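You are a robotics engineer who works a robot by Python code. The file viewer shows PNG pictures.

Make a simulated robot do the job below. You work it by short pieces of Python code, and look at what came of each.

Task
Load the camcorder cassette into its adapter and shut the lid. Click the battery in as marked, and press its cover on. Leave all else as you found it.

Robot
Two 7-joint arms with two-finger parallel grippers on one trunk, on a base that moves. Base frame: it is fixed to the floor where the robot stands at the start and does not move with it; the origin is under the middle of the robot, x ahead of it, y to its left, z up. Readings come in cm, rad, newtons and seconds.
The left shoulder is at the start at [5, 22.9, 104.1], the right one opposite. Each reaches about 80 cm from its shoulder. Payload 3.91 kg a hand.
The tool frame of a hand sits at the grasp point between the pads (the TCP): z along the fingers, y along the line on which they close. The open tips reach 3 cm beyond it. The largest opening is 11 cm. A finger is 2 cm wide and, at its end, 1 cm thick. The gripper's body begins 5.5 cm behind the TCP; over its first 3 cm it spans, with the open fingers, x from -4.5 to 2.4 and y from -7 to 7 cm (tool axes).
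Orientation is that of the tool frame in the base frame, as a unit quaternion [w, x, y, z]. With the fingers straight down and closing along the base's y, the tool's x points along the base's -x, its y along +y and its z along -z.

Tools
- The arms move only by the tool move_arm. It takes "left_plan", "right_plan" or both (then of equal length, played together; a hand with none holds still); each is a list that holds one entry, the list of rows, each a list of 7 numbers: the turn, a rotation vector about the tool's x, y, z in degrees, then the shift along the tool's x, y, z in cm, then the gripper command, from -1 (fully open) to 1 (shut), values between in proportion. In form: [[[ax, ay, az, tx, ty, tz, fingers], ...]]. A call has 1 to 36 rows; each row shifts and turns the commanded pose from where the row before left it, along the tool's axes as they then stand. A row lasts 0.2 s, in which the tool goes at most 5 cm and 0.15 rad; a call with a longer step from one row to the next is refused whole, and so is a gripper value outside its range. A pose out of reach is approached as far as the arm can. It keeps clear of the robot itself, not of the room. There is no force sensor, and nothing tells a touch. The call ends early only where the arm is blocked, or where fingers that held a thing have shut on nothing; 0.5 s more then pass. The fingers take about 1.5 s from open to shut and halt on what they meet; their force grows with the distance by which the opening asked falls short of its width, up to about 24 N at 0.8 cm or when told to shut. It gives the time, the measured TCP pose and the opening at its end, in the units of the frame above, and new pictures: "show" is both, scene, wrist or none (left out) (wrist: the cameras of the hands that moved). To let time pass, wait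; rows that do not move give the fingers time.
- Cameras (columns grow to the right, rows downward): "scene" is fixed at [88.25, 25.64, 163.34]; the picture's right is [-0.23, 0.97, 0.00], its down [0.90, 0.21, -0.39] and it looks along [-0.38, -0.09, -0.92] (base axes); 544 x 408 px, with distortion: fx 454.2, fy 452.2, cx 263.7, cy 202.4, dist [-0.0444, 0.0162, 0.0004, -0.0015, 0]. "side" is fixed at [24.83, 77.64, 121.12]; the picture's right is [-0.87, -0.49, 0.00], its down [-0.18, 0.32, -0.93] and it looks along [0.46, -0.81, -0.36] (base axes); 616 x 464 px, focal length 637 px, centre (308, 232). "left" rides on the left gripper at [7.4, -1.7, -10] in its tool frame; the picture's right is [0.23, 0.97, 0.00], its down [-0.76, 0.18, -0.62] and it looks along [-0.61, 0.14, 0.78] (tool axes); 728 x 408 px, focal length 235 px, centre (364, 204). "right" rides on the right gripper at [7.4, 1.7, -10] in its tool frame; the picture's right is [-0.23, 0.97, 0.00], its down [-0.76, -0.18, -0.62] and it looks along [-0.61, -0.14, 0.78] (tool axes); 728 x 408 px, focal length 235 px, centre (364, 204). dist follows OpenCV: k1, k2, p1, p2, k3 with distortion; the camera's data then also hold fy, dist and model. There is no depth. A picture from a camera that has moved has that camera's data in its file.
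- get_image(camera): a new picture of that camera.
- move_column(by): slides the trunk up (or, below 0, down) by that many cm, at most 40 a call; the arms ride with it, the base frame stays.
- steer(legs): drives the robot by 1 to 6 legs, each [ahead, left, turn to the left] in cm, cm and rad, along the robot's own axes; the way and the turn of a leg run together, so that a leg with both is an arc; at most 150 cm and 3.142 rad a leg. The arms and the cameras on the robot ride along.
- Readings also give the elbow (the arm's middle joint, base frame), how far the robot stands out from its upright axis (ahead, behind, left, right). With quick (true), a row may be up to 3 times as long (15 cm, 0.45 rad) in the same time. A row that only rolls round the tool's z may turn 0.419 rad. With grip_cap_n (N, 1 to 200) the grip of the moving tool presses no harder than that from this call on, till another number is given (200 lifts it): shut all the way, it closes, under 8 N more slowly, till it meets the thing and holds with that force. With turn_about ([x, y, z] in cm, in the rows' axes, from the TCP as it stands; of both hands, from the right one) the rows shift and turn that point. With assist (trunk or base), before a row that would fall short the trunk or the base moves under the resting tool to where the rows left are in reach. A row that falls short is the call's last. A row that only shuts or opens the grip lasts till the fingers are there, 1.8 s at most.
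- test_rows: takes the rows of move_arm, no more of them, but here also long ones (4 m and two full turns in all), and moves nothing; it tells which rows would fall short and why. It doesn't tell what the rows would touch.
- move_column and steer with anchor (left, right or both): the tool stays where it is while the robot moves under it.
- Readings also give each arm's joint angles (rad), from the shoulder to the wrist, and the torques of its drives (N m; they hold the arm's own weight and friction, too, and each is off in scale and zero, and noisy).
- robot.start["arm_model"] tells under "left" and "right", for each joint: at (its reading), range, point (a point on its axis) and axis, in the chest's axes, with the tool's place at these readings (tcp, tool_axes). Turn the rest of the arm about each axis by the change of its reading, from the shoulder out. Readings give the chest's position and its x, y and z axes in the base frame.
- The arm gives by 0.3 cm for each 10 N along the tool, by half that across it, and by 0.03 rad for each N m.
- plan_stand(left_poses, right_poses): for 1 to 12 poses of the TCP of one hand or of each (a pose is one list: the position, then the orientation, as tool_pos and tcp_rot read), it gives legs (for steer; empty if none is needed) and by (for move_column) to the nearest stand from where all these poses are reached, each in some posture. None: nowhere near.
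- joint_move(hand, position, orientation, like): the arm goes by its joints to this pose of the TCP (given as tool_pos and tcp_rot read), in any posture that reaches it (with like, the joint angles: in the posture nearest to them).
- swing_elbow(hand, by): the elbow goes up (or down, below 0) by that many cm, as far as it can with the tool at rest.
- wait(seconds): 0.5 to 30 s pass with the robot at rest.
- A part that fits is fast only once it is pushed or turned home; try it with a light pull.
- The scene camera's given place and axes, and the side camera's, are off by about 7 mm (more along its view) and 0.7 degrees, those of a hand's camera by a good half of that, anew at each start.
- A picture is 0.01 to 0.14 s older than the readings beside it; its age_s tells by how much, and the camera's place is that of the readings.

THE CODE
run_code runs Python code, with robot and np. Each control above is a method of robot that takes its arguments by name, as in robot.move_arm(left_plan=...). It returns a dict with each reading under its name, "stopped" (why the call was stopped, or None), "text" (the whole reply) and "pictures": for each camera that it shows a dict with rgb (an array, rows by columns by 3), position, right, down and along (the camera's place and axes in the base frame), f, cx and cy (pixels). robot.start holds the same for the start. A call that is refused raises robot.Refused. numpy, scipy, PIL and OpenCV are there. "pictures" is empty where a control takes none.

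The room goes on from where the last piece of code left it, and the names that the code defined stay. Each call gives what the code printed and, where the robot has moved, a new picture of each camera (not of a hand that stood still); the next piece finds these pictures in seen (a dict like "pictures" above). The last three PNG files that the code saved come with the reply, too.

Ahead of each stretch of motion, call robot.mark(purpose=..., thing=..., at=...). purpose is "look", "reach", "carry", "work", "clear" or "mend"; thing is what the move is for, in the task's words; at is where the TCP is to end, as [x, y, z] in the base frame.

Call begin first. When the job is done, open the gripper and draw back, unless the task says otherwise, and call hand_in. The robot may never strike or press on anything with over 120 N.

Request:
begin()

```text
The code runs in /workdir/runs/start0.
time: 0.0
left_tool_pos: [36.77, 32.69, 97.07]
left_tcp_rot: [0.0, 0.0, 1.0, 0.0]
left_grip_width: 11.02
left_joint angles: [-0.328, 2.086, 0.49, 2.04, 2.056, -1.452, 0.649]
left_joint torques: [6.82, 9.56, 4.21, -2.38, 0.1, 0.0, 0.08]
left_elbow: [11.79, 49.57, 118.61]
right_tool_pos: [41.07, -6.22, 103.19]
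right_tcp_rot: [0.0, 0.001, 1.0, 0.001]
right_grip_width: 11.0
right_joint angles: [1.84, 0.41, -1.321, 1.679, -1.274, 1.888, -1.794]
right_joint torques: [11.17, -0.03, 5.68, -1.57, 0.01, 0.19, 0.14]
right_elbow: [32.79, -33.47, 112.22]
trunk travel left (down, up): [-26.1, 24.2]
robot x, y, heading: [-0.14, 0.3, 0.004]
stands out: [45.7, 29.5, 56.8, 39.9]
chest position: [-0.03, 0.04, 104.05]
chest axes: [[1.0, 0.0, 0.0], [0.0, 1.0, 0.0], [0.0, 0.0, 1.0]]
at 0 s; pictures: scene, right, left, side
```

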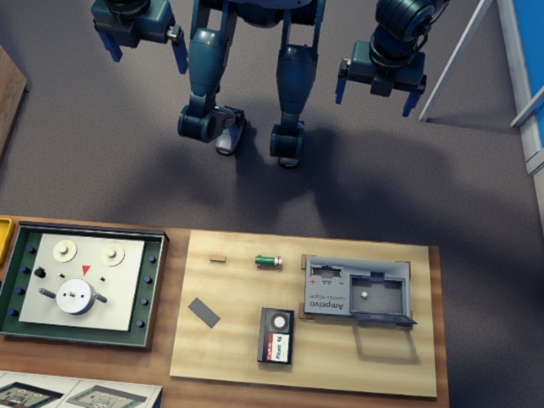

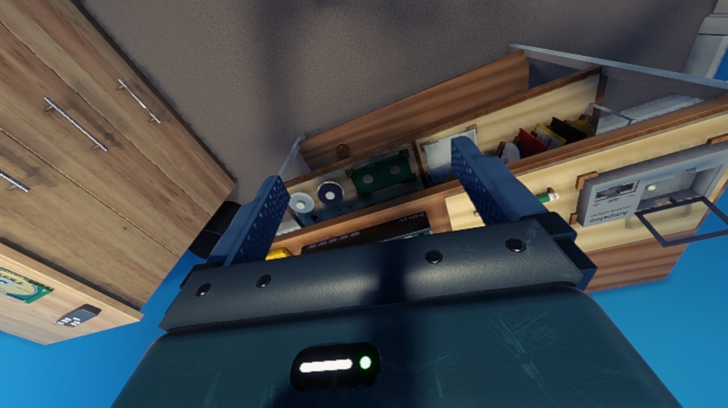

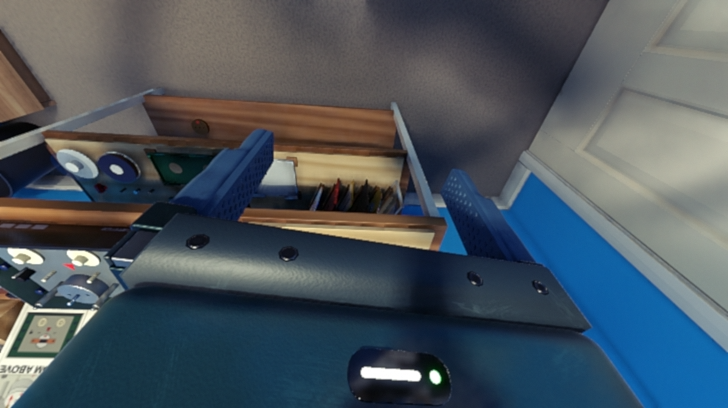

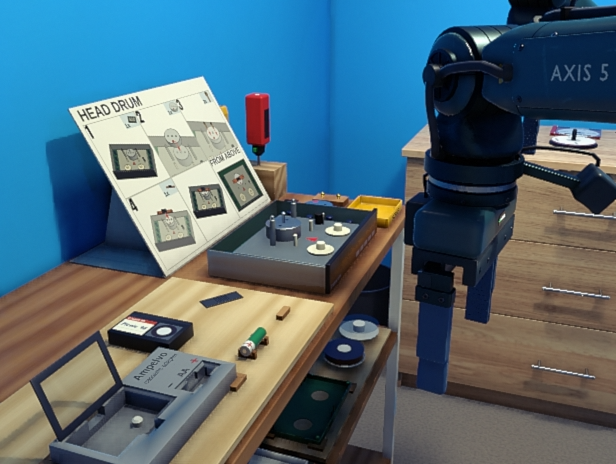

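```python
from PIL import Image
import cv2, os
print(robot.start.keys())
for k,v in robot.start['pictures'].items():
    print(k,{a:b for a,b in v.items() if a!='rgb'})
print(robot.start['arm_model'])
def crop(rgb,box,s,name):
    im=Image.fromarray(rgb).crop(box); im=im.resize((int(im.width*s),int(im.height*s)),Image.BICUBIC); im.save(name)
sc=robot.start['pictures']['scene']; sd=robot.start['pictures']['side']
crop(sc['rgb'],(170,225,440,405),5,'a.png')
crop(sd['rgb'],(10,270,330,464),4,'b.png')
```

```text
dict_keys(['stopped', 'text', 'time', 'left_tool_pos', 'left_tcp_rot', 'left_grip_width', 'left_joint angles', 'left_joint torques', 'left_elbow', 'right_tool_pos', 'right_tcp_rot', 'right_grip_width', 'right_joint angles', 'right_joint torques', 'right_elbow', 'trunk travel left (down, up)', 'robot x, y, heading', 'stands out', 'chest position', 'chest axes', 'pictures', 'arm_model'])
scene {'position': array([ 88.25,  25.64, 163.34]), 'right': array([-0.229 ,  0.9734,  0.    ]), 'down': array([ 0.8975,  0.2111, -0.3871]), 'along': array([-0.3768, -0.0886, -0.922 ]), 'f': 454.2, 'cx': 263.7, 'cy': 202.4, 'fy': 452.2, 'dist': array([-0.0444,  0.0162,  0.0004, -0.0015,  0.    ]), 'model': 'radial', 'age_s': 0.065}
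right {'position': array([ 33.81,  -4.62, 113.38]), 'right': array([0.228 , 0.9736, 0.0013]), 'down': array([ 0.7613, -0.179 ,  0.6232]), 'along': array([ 0.6069, -0.141 , -0.7821]), 'f': 235.2, 'cx': 364.0, 'cy': 204.0, 'age_s': 0.033}
left {'position': array([ 29.39,  31.13, 107.18]), 'right': array([-0.227 ,  0.9739,  0.001 ]), 'down': array([0.7615, 0.1768, 0.6236]), 'along': array([ 0.6071,  0.1422, -0.7817]), 'f': 235.2, 'cx': 364.0, 'cy': 204.0, 'age_s': 0.038}
side {'position': array([ 24.83,  77.64, 121.12]), 'right': array([-0.8728, -0.488 ,  0.    ]), 'down': array([-0.1762,  0.3151, -0.9326]), 'along': array([ 0.4551, -0.814 , -0.361 ]), 'f': 637.4, 'cx': 308.0, 'cy': 232.0, 'age_s': 0.094}
{'left': {'at': [-0.32777, 2.08549, 0.49096, 2.04012, 2.05547, -1.45281, 0.64996], 'range': [[-1.15192, 2.96706], [-0.40143, 2.56563], [-2.56563, 2.56563], [0.03491, 2.51327], [-2.86234, 2.86234], [-2.00713, 2.00713], [-3.00197, 3.00197]], 'point': [[5.0, 16.46, 0.0], [5.0, 22.9, 0.0], [6.47, 31.0, 4.33], [11.85, 49.42, 14.66], [20.6, 45.0, 14.45], [36.73, 32.74, 12.06], [36.73, 32.74, 6.56]], 'axis': [[0.0, -1.0, 0.0], [0.9467, 0.0, -0.322], [-0.1585, -0.8704, -0.4661], [0.1991, 0.4341, -0.8786], [-0.7908, 0.6007, 0.1176], [-0.6049, -0.7963, -0.0002], [-0.0002, -0.0001, 1.0]], 'slides': [False, False, False, False, False, False, False], 'tcp': [36.73, 32.74, -6.94], 'tool_axes': [[-1.0, -0.0004, -0.0002], [-0.0004, 1.0, 0.0001], [0.0002, 0.0001, -1.0]]}, 'right': {'at': [1.83923, 0.41068, -1.32087, 1.67848, -1.27339, 1.88827, -1.7935], 'range': [[-1.15192, 2.96706], [-0.40143, 2.56563], [-2.56563, 2.56563], [0.03491, 2.51327], [-2.86234, 2.86234], [-2.00713, 2.00713], [-3.00197, 3.00197]], 'point': [[5.0, -16.46, 0.0], [5.0, -22.9, 0.0], [13.22, -26.61, 2.26], [33.02, -33.5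, 8.22], [36.86, -25.21, 11.78], [41.16, -6.32, 18.17], [41.16, -6.31, 12.67]], 'axis': [[0.0, -1.0, 0.0], [0.2653, 0.0, -0.9642], [0.884, -0.3993, 0.2432], [-0.3523, -0.2268, 0.908], [0.2105, 0.9261, 0.313], [-0.9751, 0.2217, -0.0001], [0.0003, 0.0009, -1.0]], 'slides': [False, False, False, False, False, False, False], 'tcp': [41.16, -6.3, -0.83], 'tool_axes': [[-1.0, 0.0009, -0.0003], [0.0009, 1.0, 0.0009], [0.0003, 0.0009, -1.0]]}}
at 0 s; pictures: a.png, b.png
```

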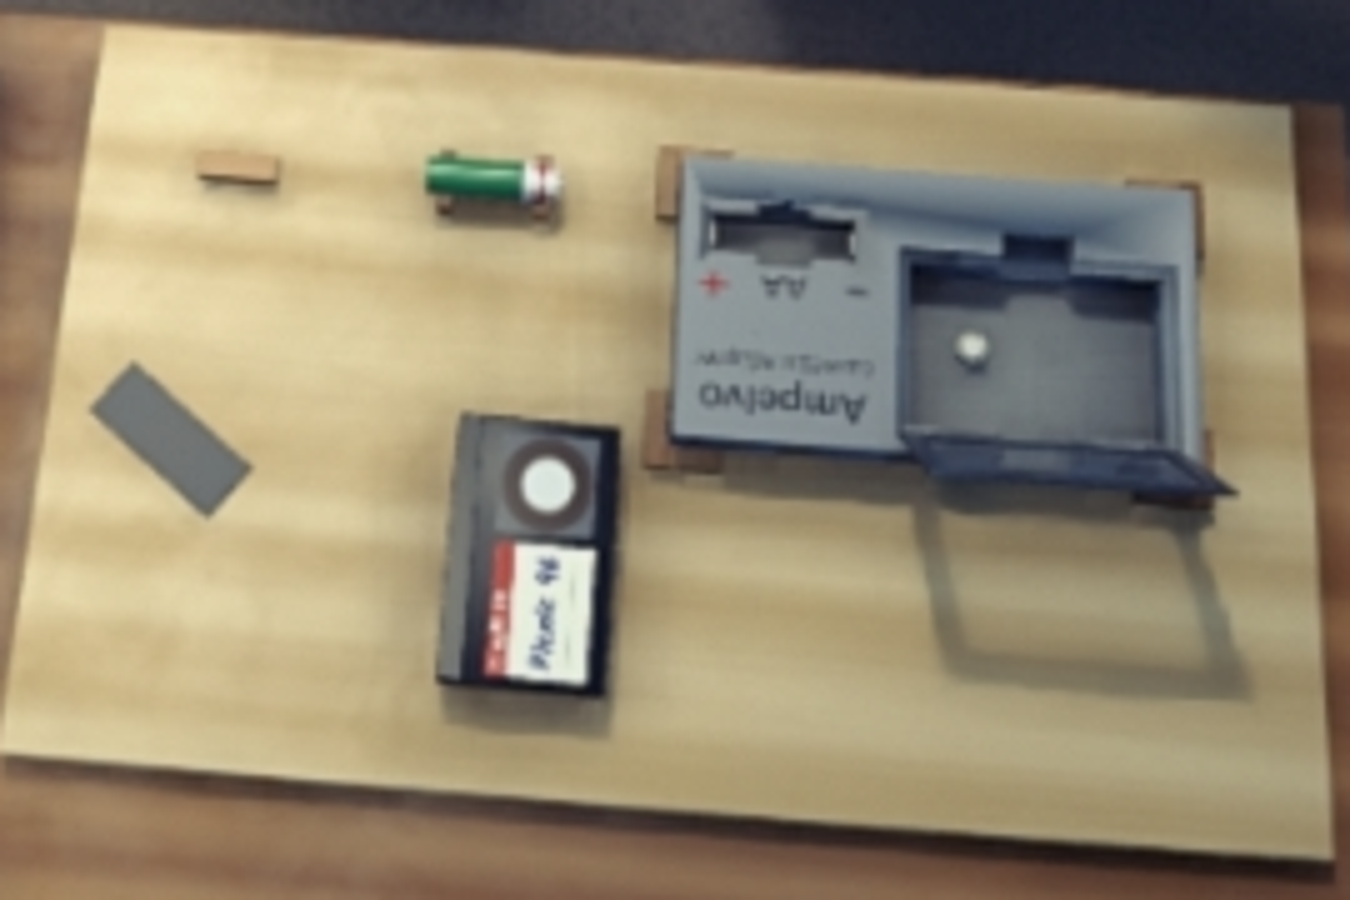

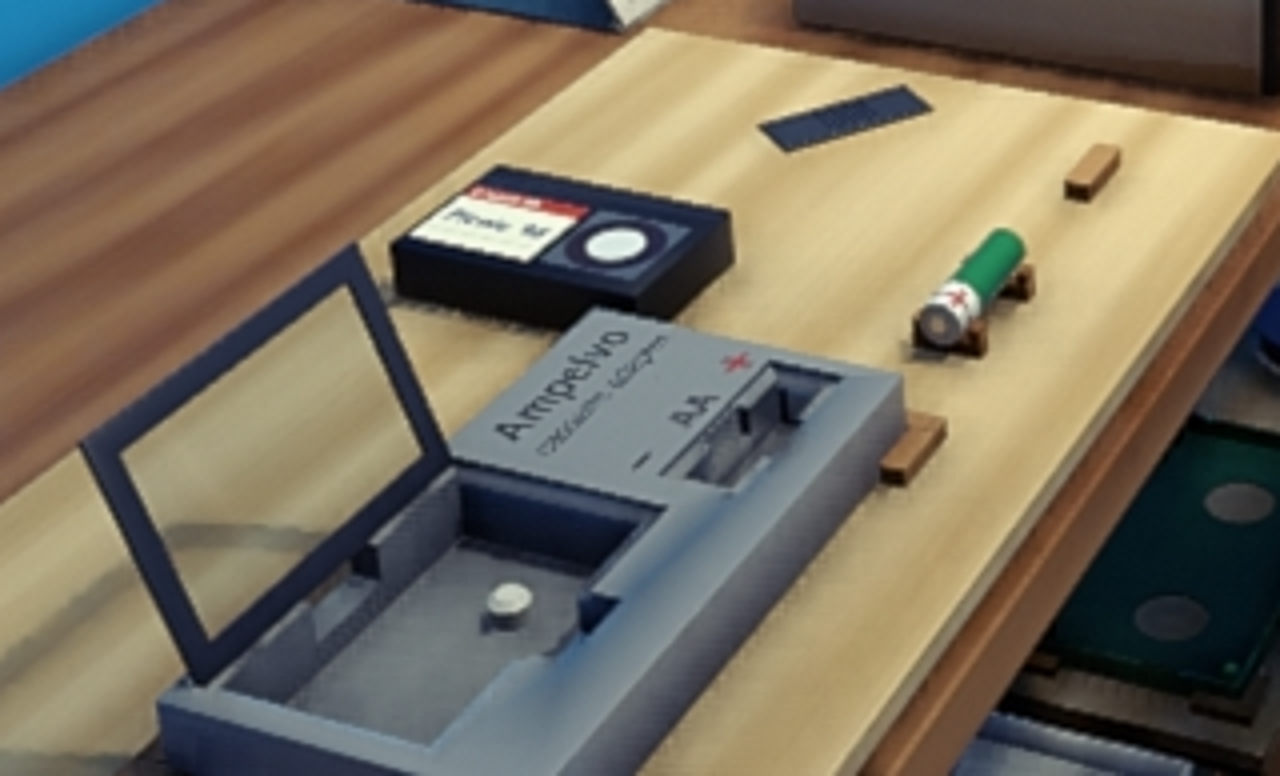

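```python
from scipy.spatial.transform import Rotation as Rot
def ray(c,u,v):
    if 'dist' in c and c['dist'] is not None:
        K=np.array([[c['f'],0,c['cx']],[0,c.get('fy',c['f']),c['cy']],[0,0,1]])
        x,y=cv2.undistortPoints(np.array([[[u,v]]],float),K,np.array(c['dist'],float))[0,0]
    else:
        x=(u-c['cx'])/c['f']; y=(v-c['cy'])/c['f']
    d=c['along']+x*c['right']+y*c['down']
    return np.array(c['position'],float), d/np.linalg.norm(d)
def proj(c,P):
    P=np.atleast_2d(P).astype(float)-c['position']
    X=np.stack([P@c['right'],P@c['down'],P@c['along']],1)
    if 'dist' in c and c['dist'] is not None:
        K=np.array([[c['f'],0,c['cx']],[0,c.get('fy',c['f']),c['cy']],[0,0,1]])
        return cv2.projectPoints(X,np.zeros(3),np.zeros(3),K,np.array(c['dist'],float))[0][:,0]
    return np.stack([c['cx']+c['f']*X[:,0]/X[:,2],c['cy']+c['f']*X[:,1]/X[:,2]],1)
def tri(*obs):
    A=np.zeros((3,3));b=np.zeros(3);rs=[]
    for c,u,v in obs:
        o,d=ray(c,u,v);M=np.eye(3)-np.outer(d,d);A+=M;b+=M@o;rs.append((o,M))
    p=np.linalg.solve(A,b)
    return p,[round(float(np.linalg.norm(M@(p-o))),2) for o,M in rs]
def onz(c,u,v,z):
    o,d=ray(c,u,v);return o+d*(z-o[2])/d[2]
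def A(x,y): return (sc,170+x/5-.5,225+y/5-.5)
def B(x,y): return (sd,10+x/4-.5,270+y/4-.5)
pts={'board near right':((105,28),(1280,130)),'board far right':((0,755),(648,28)),
'cover1':((134,362),(932,107)),'cover2':((91,409),(905,84)),'cover3':((209,519),(757,125)),'cover4':((253,467),(786,153)),
'cas nr':((461,412),(730,210)),'cas nl':((620,428),(638,295)),'cas fl':((604,695),(391,243)),'cas fr':((437,683),(497,165)),
'reel':((548,484),(617,243)),
'ad nr':((683,156),(903,373)),'ad fr':((671,437),(594,308)),'ad fl':((1203,470),(160,697)),
'plus':((712,284),(736,362)),'minus':((857,292),(643,461)),'spindle':((971,347),(510,598)),
'lid tl':((1237,493),(81,441)),'lid tr':((935,478),(357,241)),
'bat+':((563,183),(936,325)),'bat-':((427,174),(1008,244)),
'bay nr':((900,249),(666,507)),'bay nl':((1176,265),(432,748)),
'blk':((238,166),(1093,163))}
np.set_printoptions(precision=2,suppress=True)
for k,(a,b) in pts.items(): print(k,*tri(A(*a),B(*b)))
crop(sc['rgb'],(295,245,425,335),10,'a.png')
crop(sd['rgb'],(120,335,260,425),10,'b.png')
crop(robot.start['pictures']['right']['rgb'],(520,130,728,270),6,'c.png')
```

```text
board near right [62.42  4.56 78.37] [0.28, 0.28]
board far right [89.15  8.37 77.82] [0.65, 0.65]
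cover1 [74.72  9.23 78.25] [0.53, 0.53]
cover2 [76.75  8.13 78.22] [0.57, 0.57]
cover3 [79.59 13.46 78.2 ] [0.6, 0.6]
cover4 [77.41 14.54 78.12] [0.58, 0.58]
cas nr [74.04 21.63 80.21] [0.57, 0.57]
cas nl [73.22 27.27 80.22] [0.69, 0.69]
cas fl [82.36 28.56 80.15] [0.75, 0.75]
cas fr [83.28 22.84 80.  ] [0.74, 0.74]
reel [75.8  25.19 80.28] [0.65, 0.65]
ad nr [62.91 27.59 80.87] [0.55, 0.55]
ad fr [73.24 29.12 80.76] [0.66, 0.66]
ad fl [70.15 47.72 81.12] [0.8, 0.8]
plus [67.46 29.53 80.9 ] [0.61, 0.61]
minus [66.53 34.72 80.98] [0.67, 0.67]
spindle [67.21 39.35 79.38] [0.71, 0.71]
lid tl [72.01 47.22 87.29] [0.76, 0.76]
lid tr [73.61 37.41 87.1 ] [0.85, 0.85]
bat+ [64.66 23.42 79.68] [0.52, 0.52]
bat- [65.45 18.29 79.65] [0.56, 0.56]
bay nr [64.6  36.03 81.  ] [0.65, 0.65]
bay nl [63.01 45.99 81.32] [0.67, 0.67]
blk [66.62 11.11 78.91] [0.54, 0.54]
at 0 s; pictures: a.png, b.png, c.png
```

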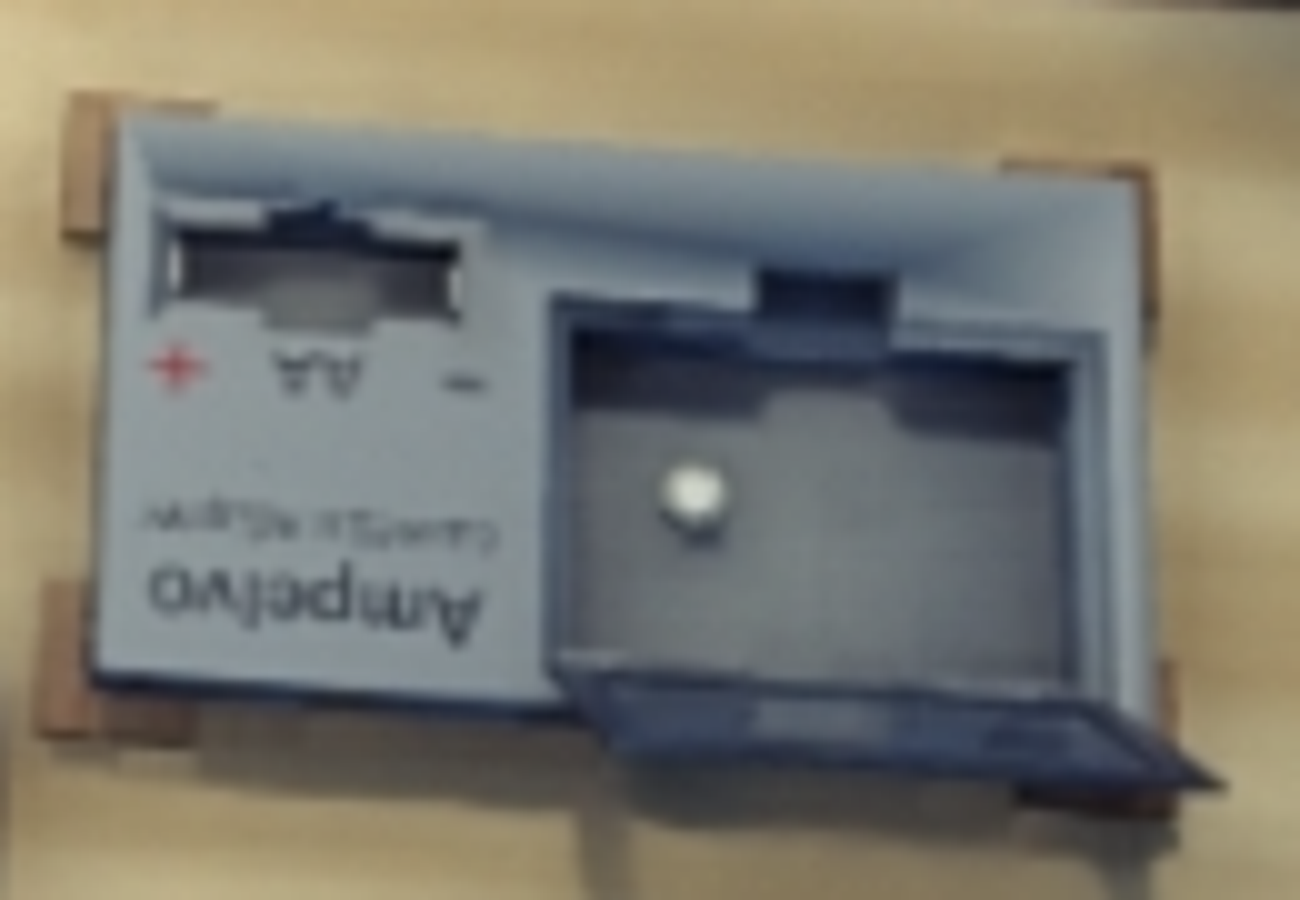

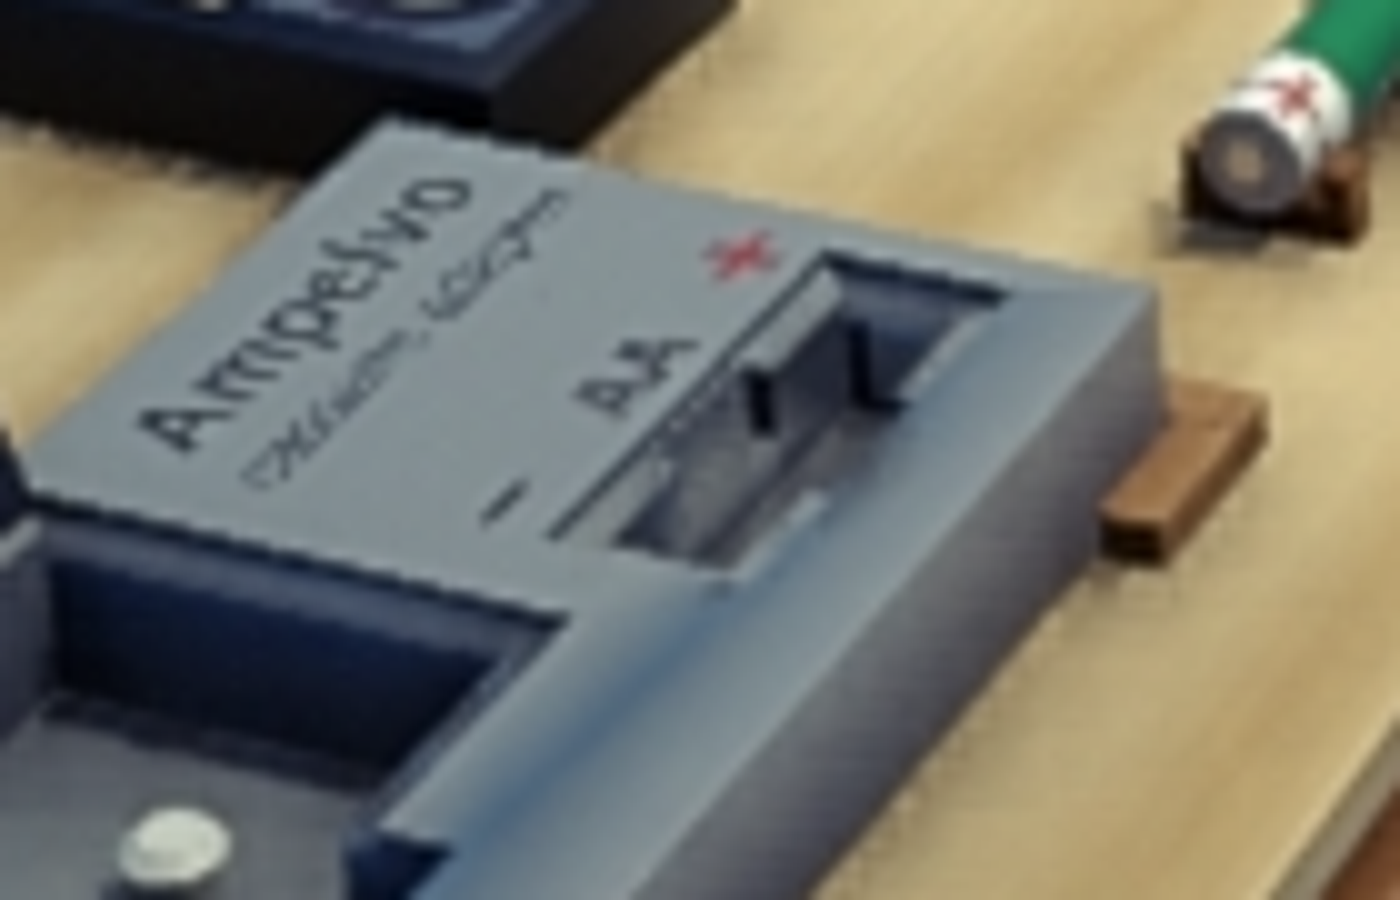

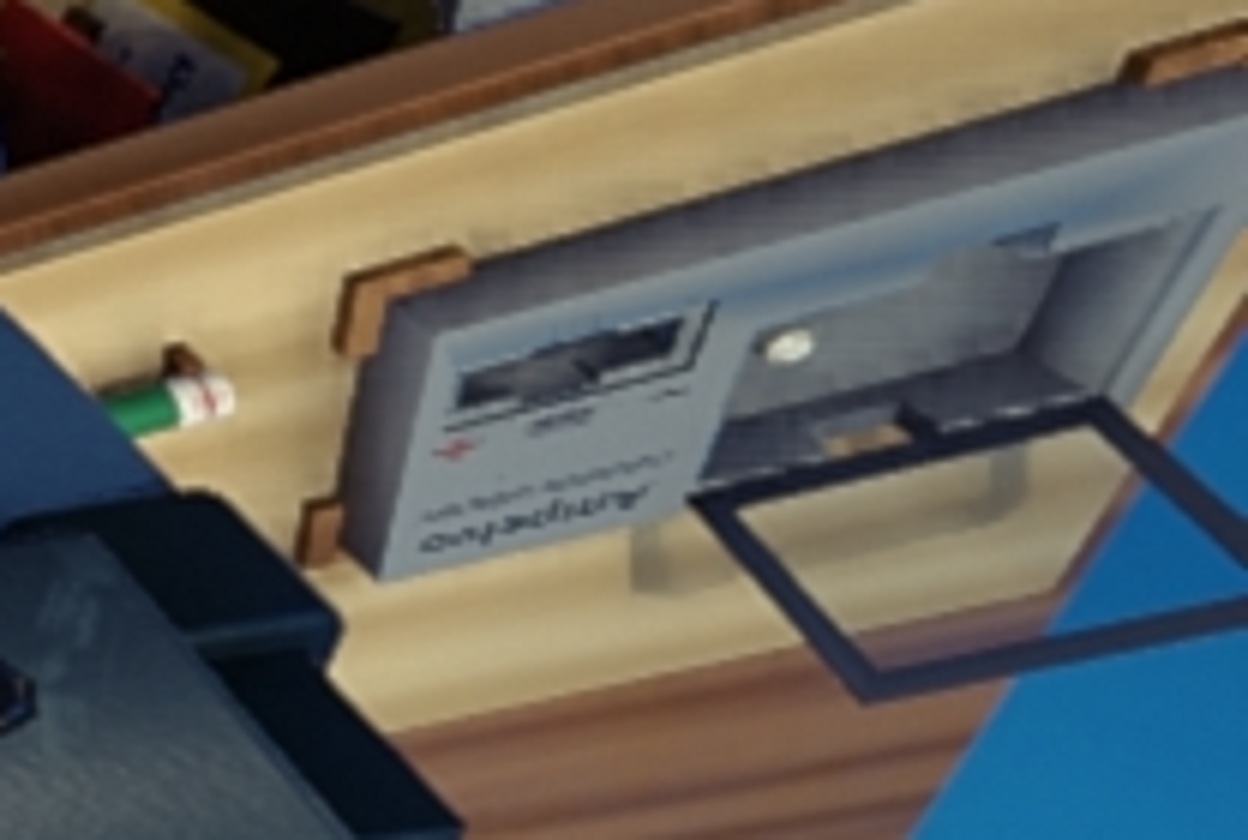

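```python
R0=Rot.from_quat([0,1,0,0])
def RY(yaw): return Rot.from_euler('z',yaw,degrees=True)*R0
def q_of(R): x,y,z,w=R.as_quat(); return [w,x,y,z]
def R_of(q): return Rot.from_quat([q[1],q[2],q[3],q[0]])
P=[([78.2,25.1,82],7.7),([78.2,25.1,92],7.7),([67.1,41.5,82],99.3),([67.1,41.5,94],99.3),([78,43,88],99.3),([65,20.8,82],99),([64.9,31.8,82],-81),([77.1,11.3,81],-118),([77.1,11.3,90],-118)]
r=robot.plan_stand(left_poses=[list(p)+q_of(RY(y)) for p,y in P])
print(r)
print(robot.start['text'])
```

```text
{'stopped': None, 'text': 'legs: [[30.0, 0.0, 0.0]]\nby: 0.0', 'legs': [[30.0, 0.0, 0.0]], 'by': 0.0, 'pictures': {}}
time: 0.0
left_tool_pos: [36.77, 32.69, 97.07]
left_tcp_rot: [0.0, 0.0, 1.0, 0.0]
left_grip_width: 11.02
left_joint angles: [-0.328, 2.086, 0.49, 2.04, 2.056, -1.452, 0.649]
left_joint torques: [6.82, 9.56, 4.21, -2.38, 0.1, 0.0, 0.08]
left_elbow: [11.79, 49.57, 118.61]
right_tool_pos: [41.07, -6.22, 103.19]
right_tcp_rot: [0.0, 0.001, 1.0, 0.001]
right_grip_width: 11.0
right_joint angles: [1.84, 0.41, -1.321, 1.679, -1.274, 1.888, -1.794]
right_joint torques: [11.17, -0.03, 5.68, -1.57, 0.01, 0.19, 0.14]
right_elbow: [32.79, -33.47, 112.22]
trunk travel left (down, up): [-26.1, 24.2]
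robot x, y, heading: [-0.14, 0.3, 0.004]
stands out: [45.7, 29.5, 56.8, 39.9]
chest position: [-0.03, 0.04, 104.05]
chest axes: [[1.0, 0.0, 0.0], [0.0, 1.0, 0.0], [0.0, 0.0, 1.0]]
at 0 s; pictures: scene, side
```

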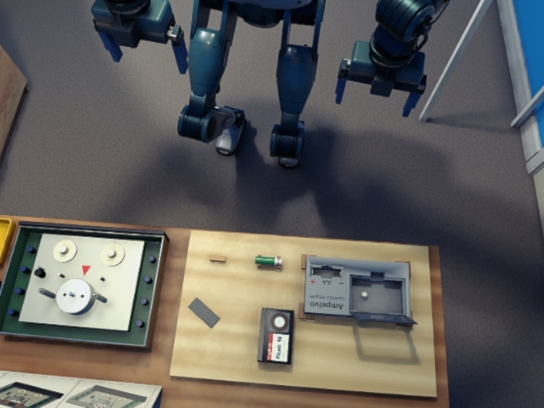

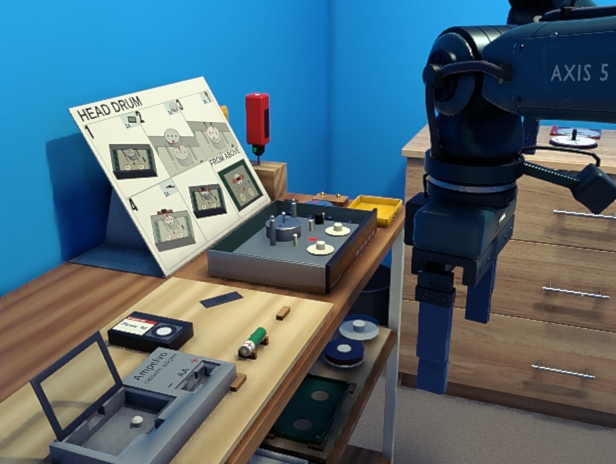

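```python
def snap(cam,n=6):
    ims=[]
    for i in range(n):
        r=robot.get_image(camera=cam); c=r['pictures'][cam]; ims.append(c['rgb'].astype(float))
    c=dict(c); c['sd']=float(np.std(ims,0).mean()); c['rgbf']=np.mean(ims,0); c['rgb']=np.clip(c['rgbf']+.5,0,255).astype(np.uint8); return c
sc0=snap('scene');sd0=snap('side');r0=snap('right');l0=snap('left')
print(sc0['sd'],sd0['sd'],r0['sd'],l0['sd'])
for z in (20,30,40,50): print(z,onz(sc,288,155,z),onz(sc,192,140,z))
print('edge',onz(sc,170,228,77.5),onz(sc,438,246,77.5),onz(sc,20,217,77.5))
crop(sc0['rgb'],(180,245,300,370),9,'a.png')
crop(sd0['rgb'],(100,280,300,370),7,'b.png')
```

```text
0.6633086007162806 0.6611465755616034 4.845590105054605 3.5806473887890675
20 [ 9.66 16.11 20.  ] [ 11.56 -19.19  20.  ]
30 [15.14 16.77 30.  ] [ 16.91 -16.06  30.  ]
40 [20.63 17.44 40.  ] [ 22.26 -12.93  40.  ]
50 [26.11 18.1  50.  ] [27.61 -9.81 50.  ]
edge [62.91  0.39 77.5 ] [54.41 53.24 77.5 ] [ 67.71 -30.28  77.5 ]
at 0 s; pictures: a.png, b.png
```

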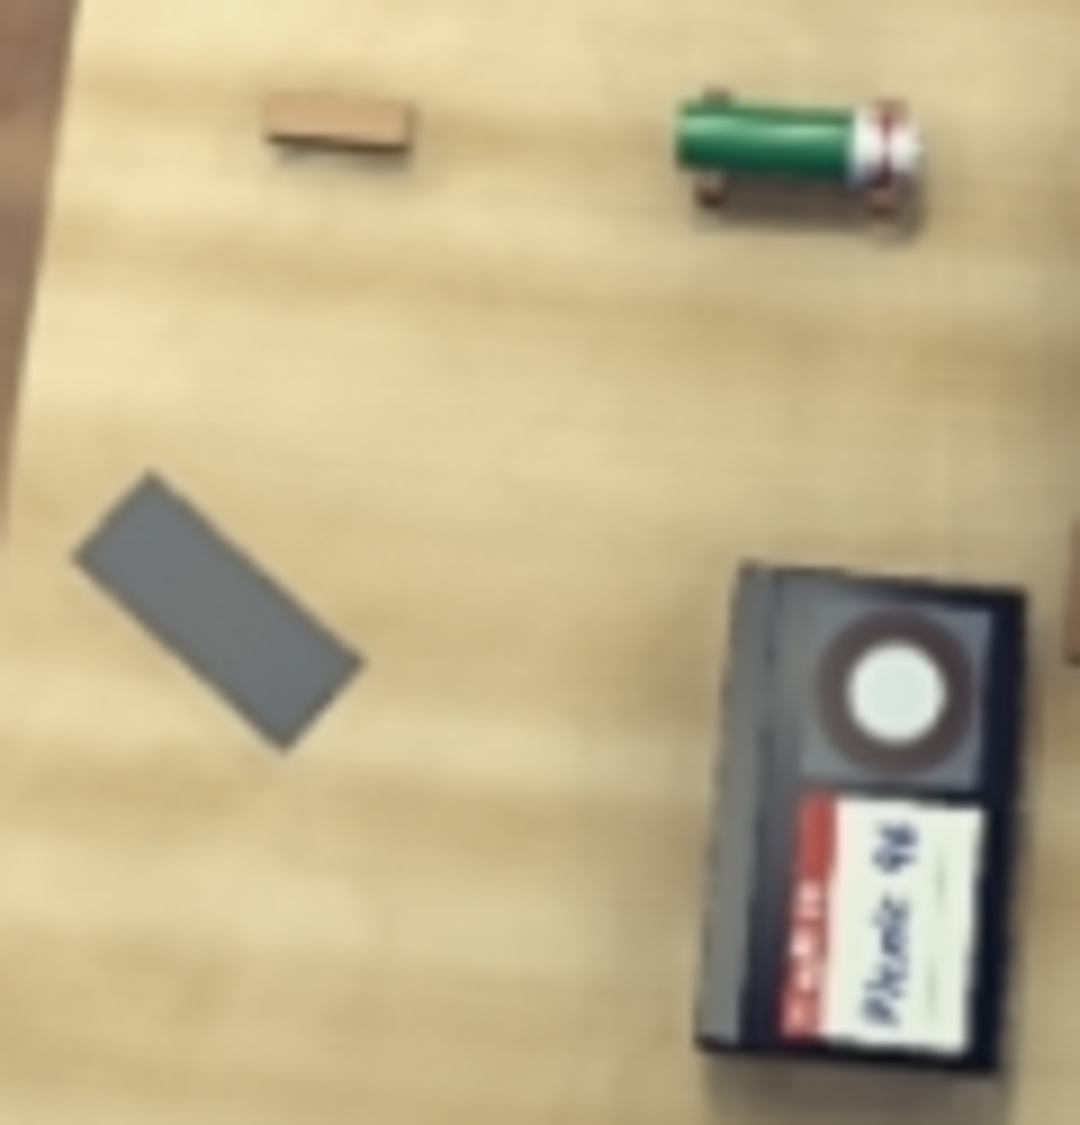

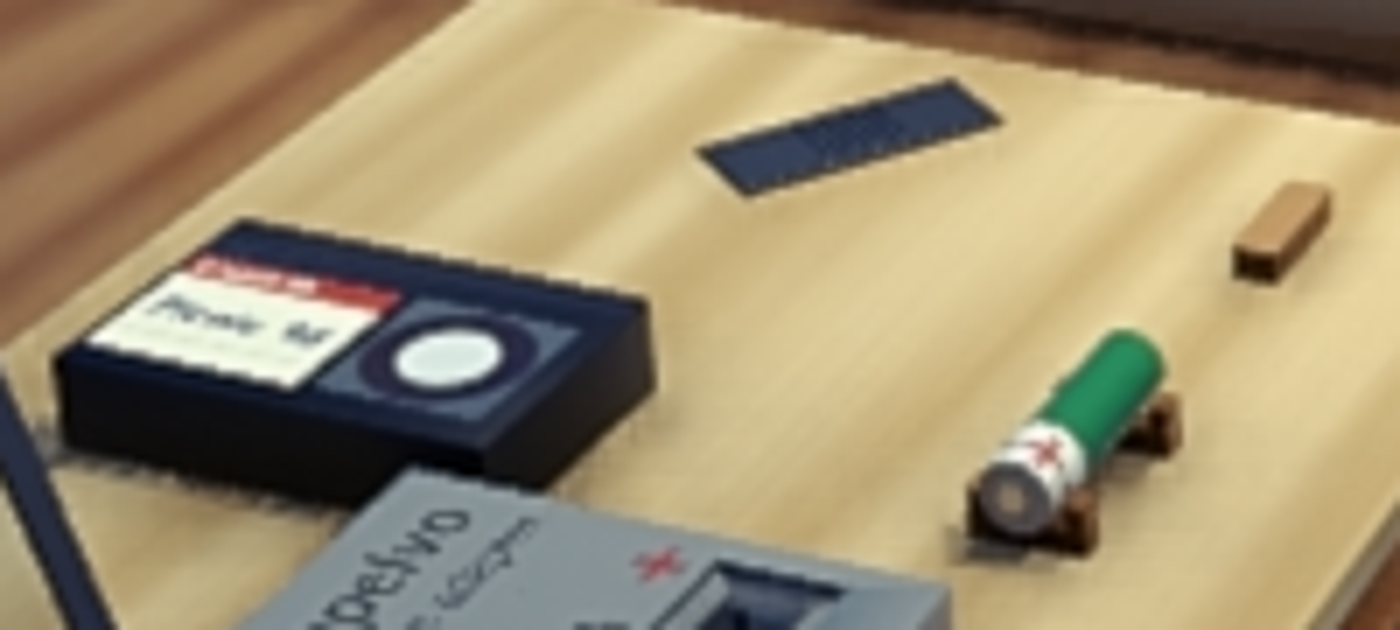

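```python
robot.mark(purpose='reach',thing='camcorder cassette',at=[66.8,32.7,97])
st=robot.steer(legs=[[29,0,0]])
print(st['text'])
V={}
def keep(name,cam='left',n=8):
    c=snap(cam,n); c['tp']=np.array(st[cam+'_tool_pos']) if cam in('left','right') else None
    c['tq']=np.array(st[cam+'_tcp_rot']) if cam in('left','right') else None
    c['w']=st['left_grip_width']; c['ltp']=np.array(st['left_tool_pos']); c['ltq']=np.array(st['left_tcp_rot']); V[name]=c; return c
l1=keep('l1'); r1=keep('r1','right'); sd1=keep('sd1','side',2); sc1=keep('sc1','scene',2)
crop(l1['rgb'],(0,0,728,408),2,'a.png'); crop(r1['rgb'],(364,0,728,260),4,'b.png')
```

```text
time: 2.1
left_tool_pos: [65.97, 32.73, 97.11]
left_tcp_rot: [0.0, 0.0, 1.0, 0.0]
left_grip_width: 11.02
left_joint angles: [-0.328, 2.086, 0.49, 2.04, 2.056, -1.454, 0.649]
left_joint torques: [7.36, 8.99, 4.07, -1.86, -0.04, 0.06, 0.09]
left_elbow: [41.06, 49.36, 118.87]
right_tool_pos: [70.36, -6.35, 103.29]
right_tcp_rot: [0.0, 0.0, 1.0, 0.001]
right_grip_width: 11.0
right_joint angles: [1.84, 0.41, -1.321, 1.679, -1.272, 1.888, -1.794]
right_joint torques: [11.63, -0.48, 5.89, -1.46, -0.06, 0.12, 0.14]
right_elbow: [62.14, -33.43, 112.6]
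trunk travel left (down, up): [-26.1, 24.2]
robot x, y, heading: [29.45, -0.01, -0.002]
stands out: [45.6, 29.5, 56.8, 39.9]
chest position: [29.21, -0.09, 104.11]
chest axes: [[1.0, 0.0, 0.0004], [0.0, 1.0, 0.0], [-0.0004, 0.0, 1.0]]
at 2 s; pictures: scene, right, left, side, a.png, b.png
```

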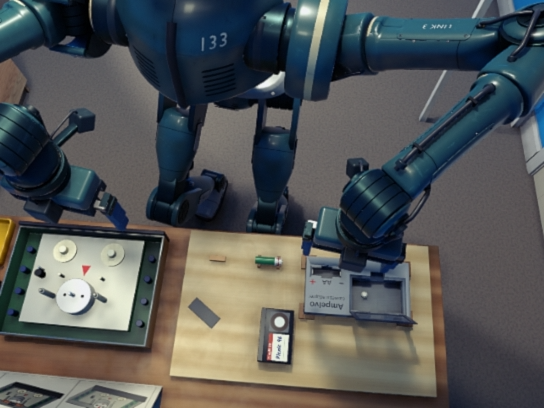

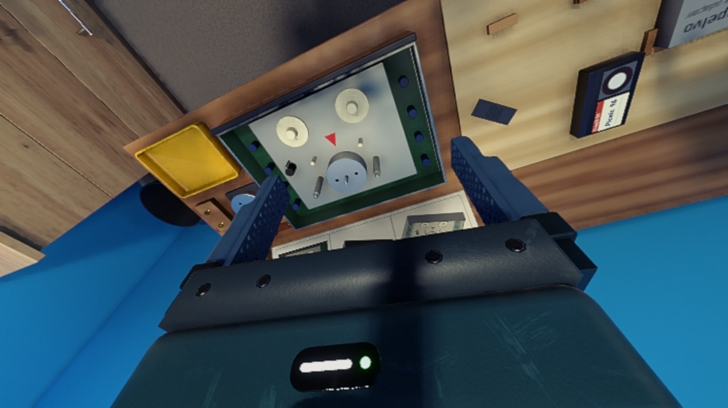

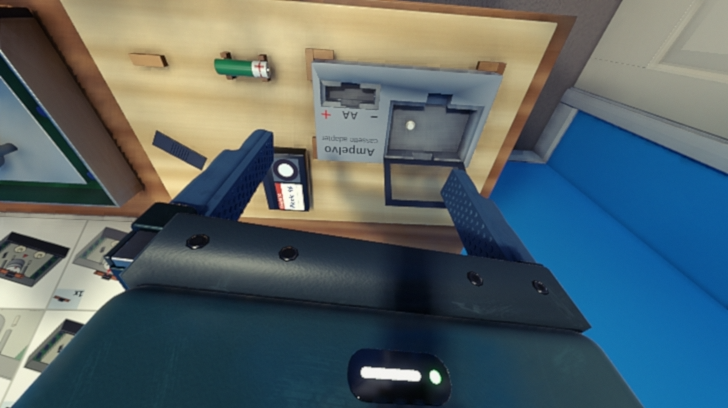

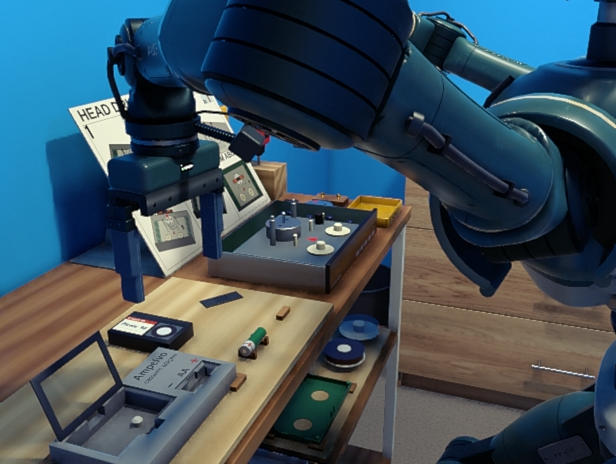

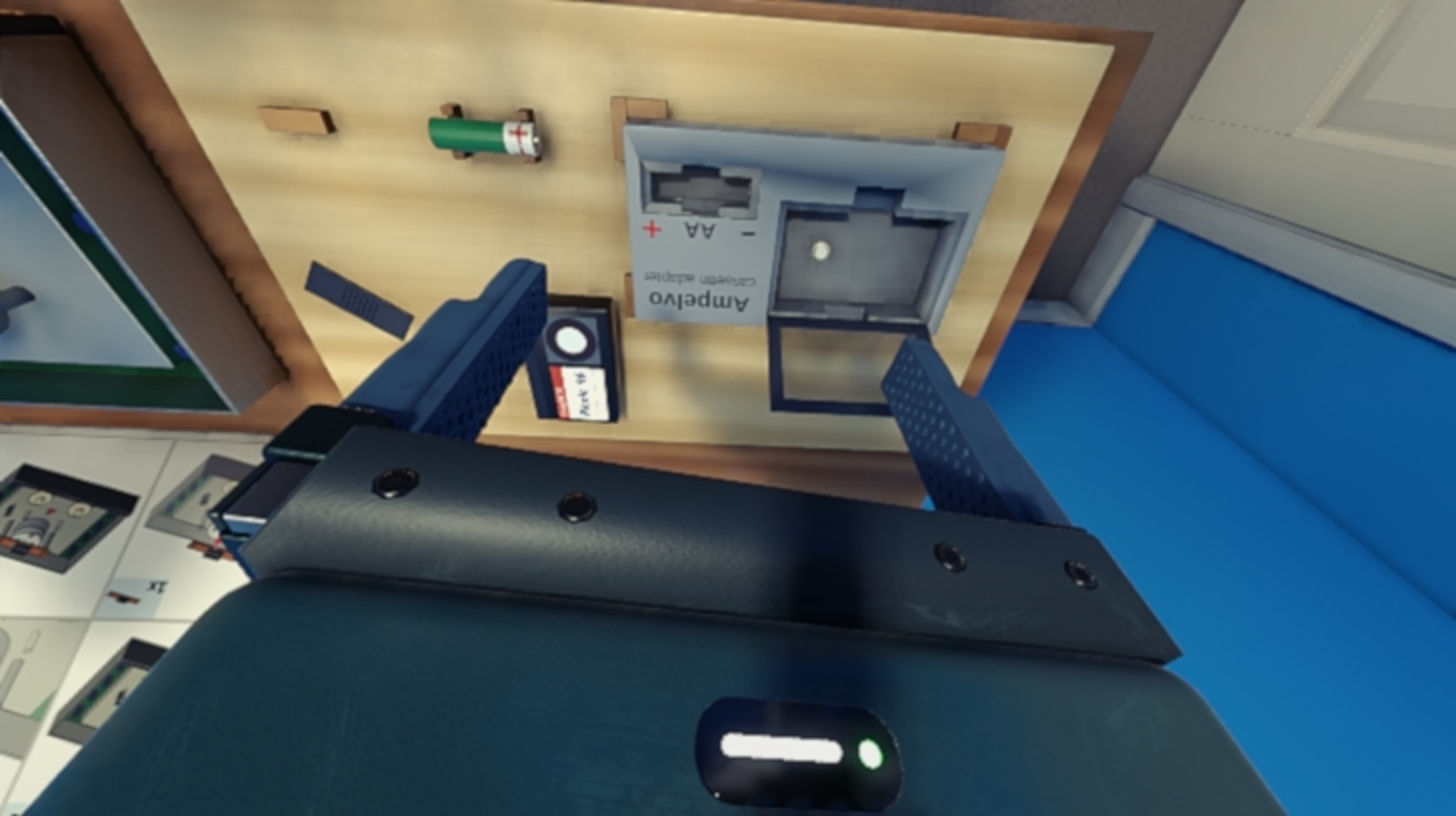

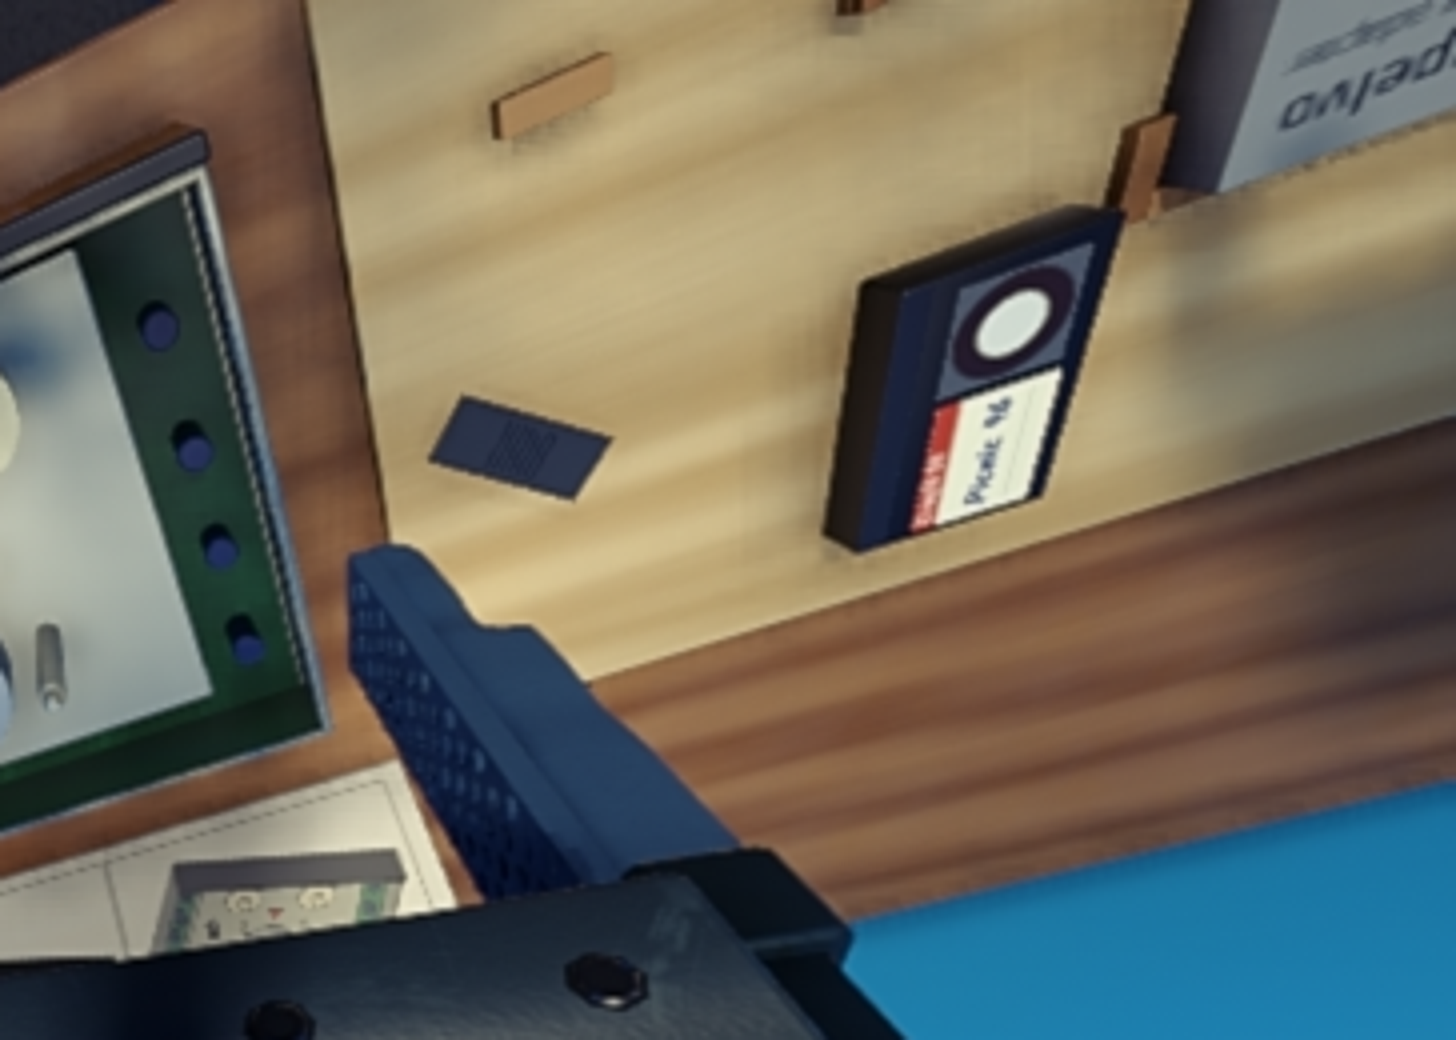

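```python
crop(l1['rgb'],(300,40,510,215),7,'a.png'); crop(l1['rgb'],(120,40,320,215),7,'b.png')
crop(sd1['rgb'],(90,150,250,320),7,'c.png')
print({a:b for a,b in l1.items() if not a.startswith('rgb')})
```

```text
{'position': array([ 58.62,  31.09, 107.25]), 'right': array([-0.23,  0.97,  0.  ]), 'down': array([0.76, 0.18, 0.62]), 'along': array([ 0.61,  0.14, -0.78]), 'f': 235.2, 'cx': 364.0, 'cy': 204.0, 'age_s': 0.041, 'sd': 5.898035558518896, 'tp': array([65.97, 32.73, 97.11]), 'tq': array([0., 0., 1., 0.]), 'w': 11.02, 'ltp': array([65.97, 32.73, 97.11]), 'ltq': array([0., 0., 1., 0.])}
at 2 s; pictures: a.png, b.png, c.png
```

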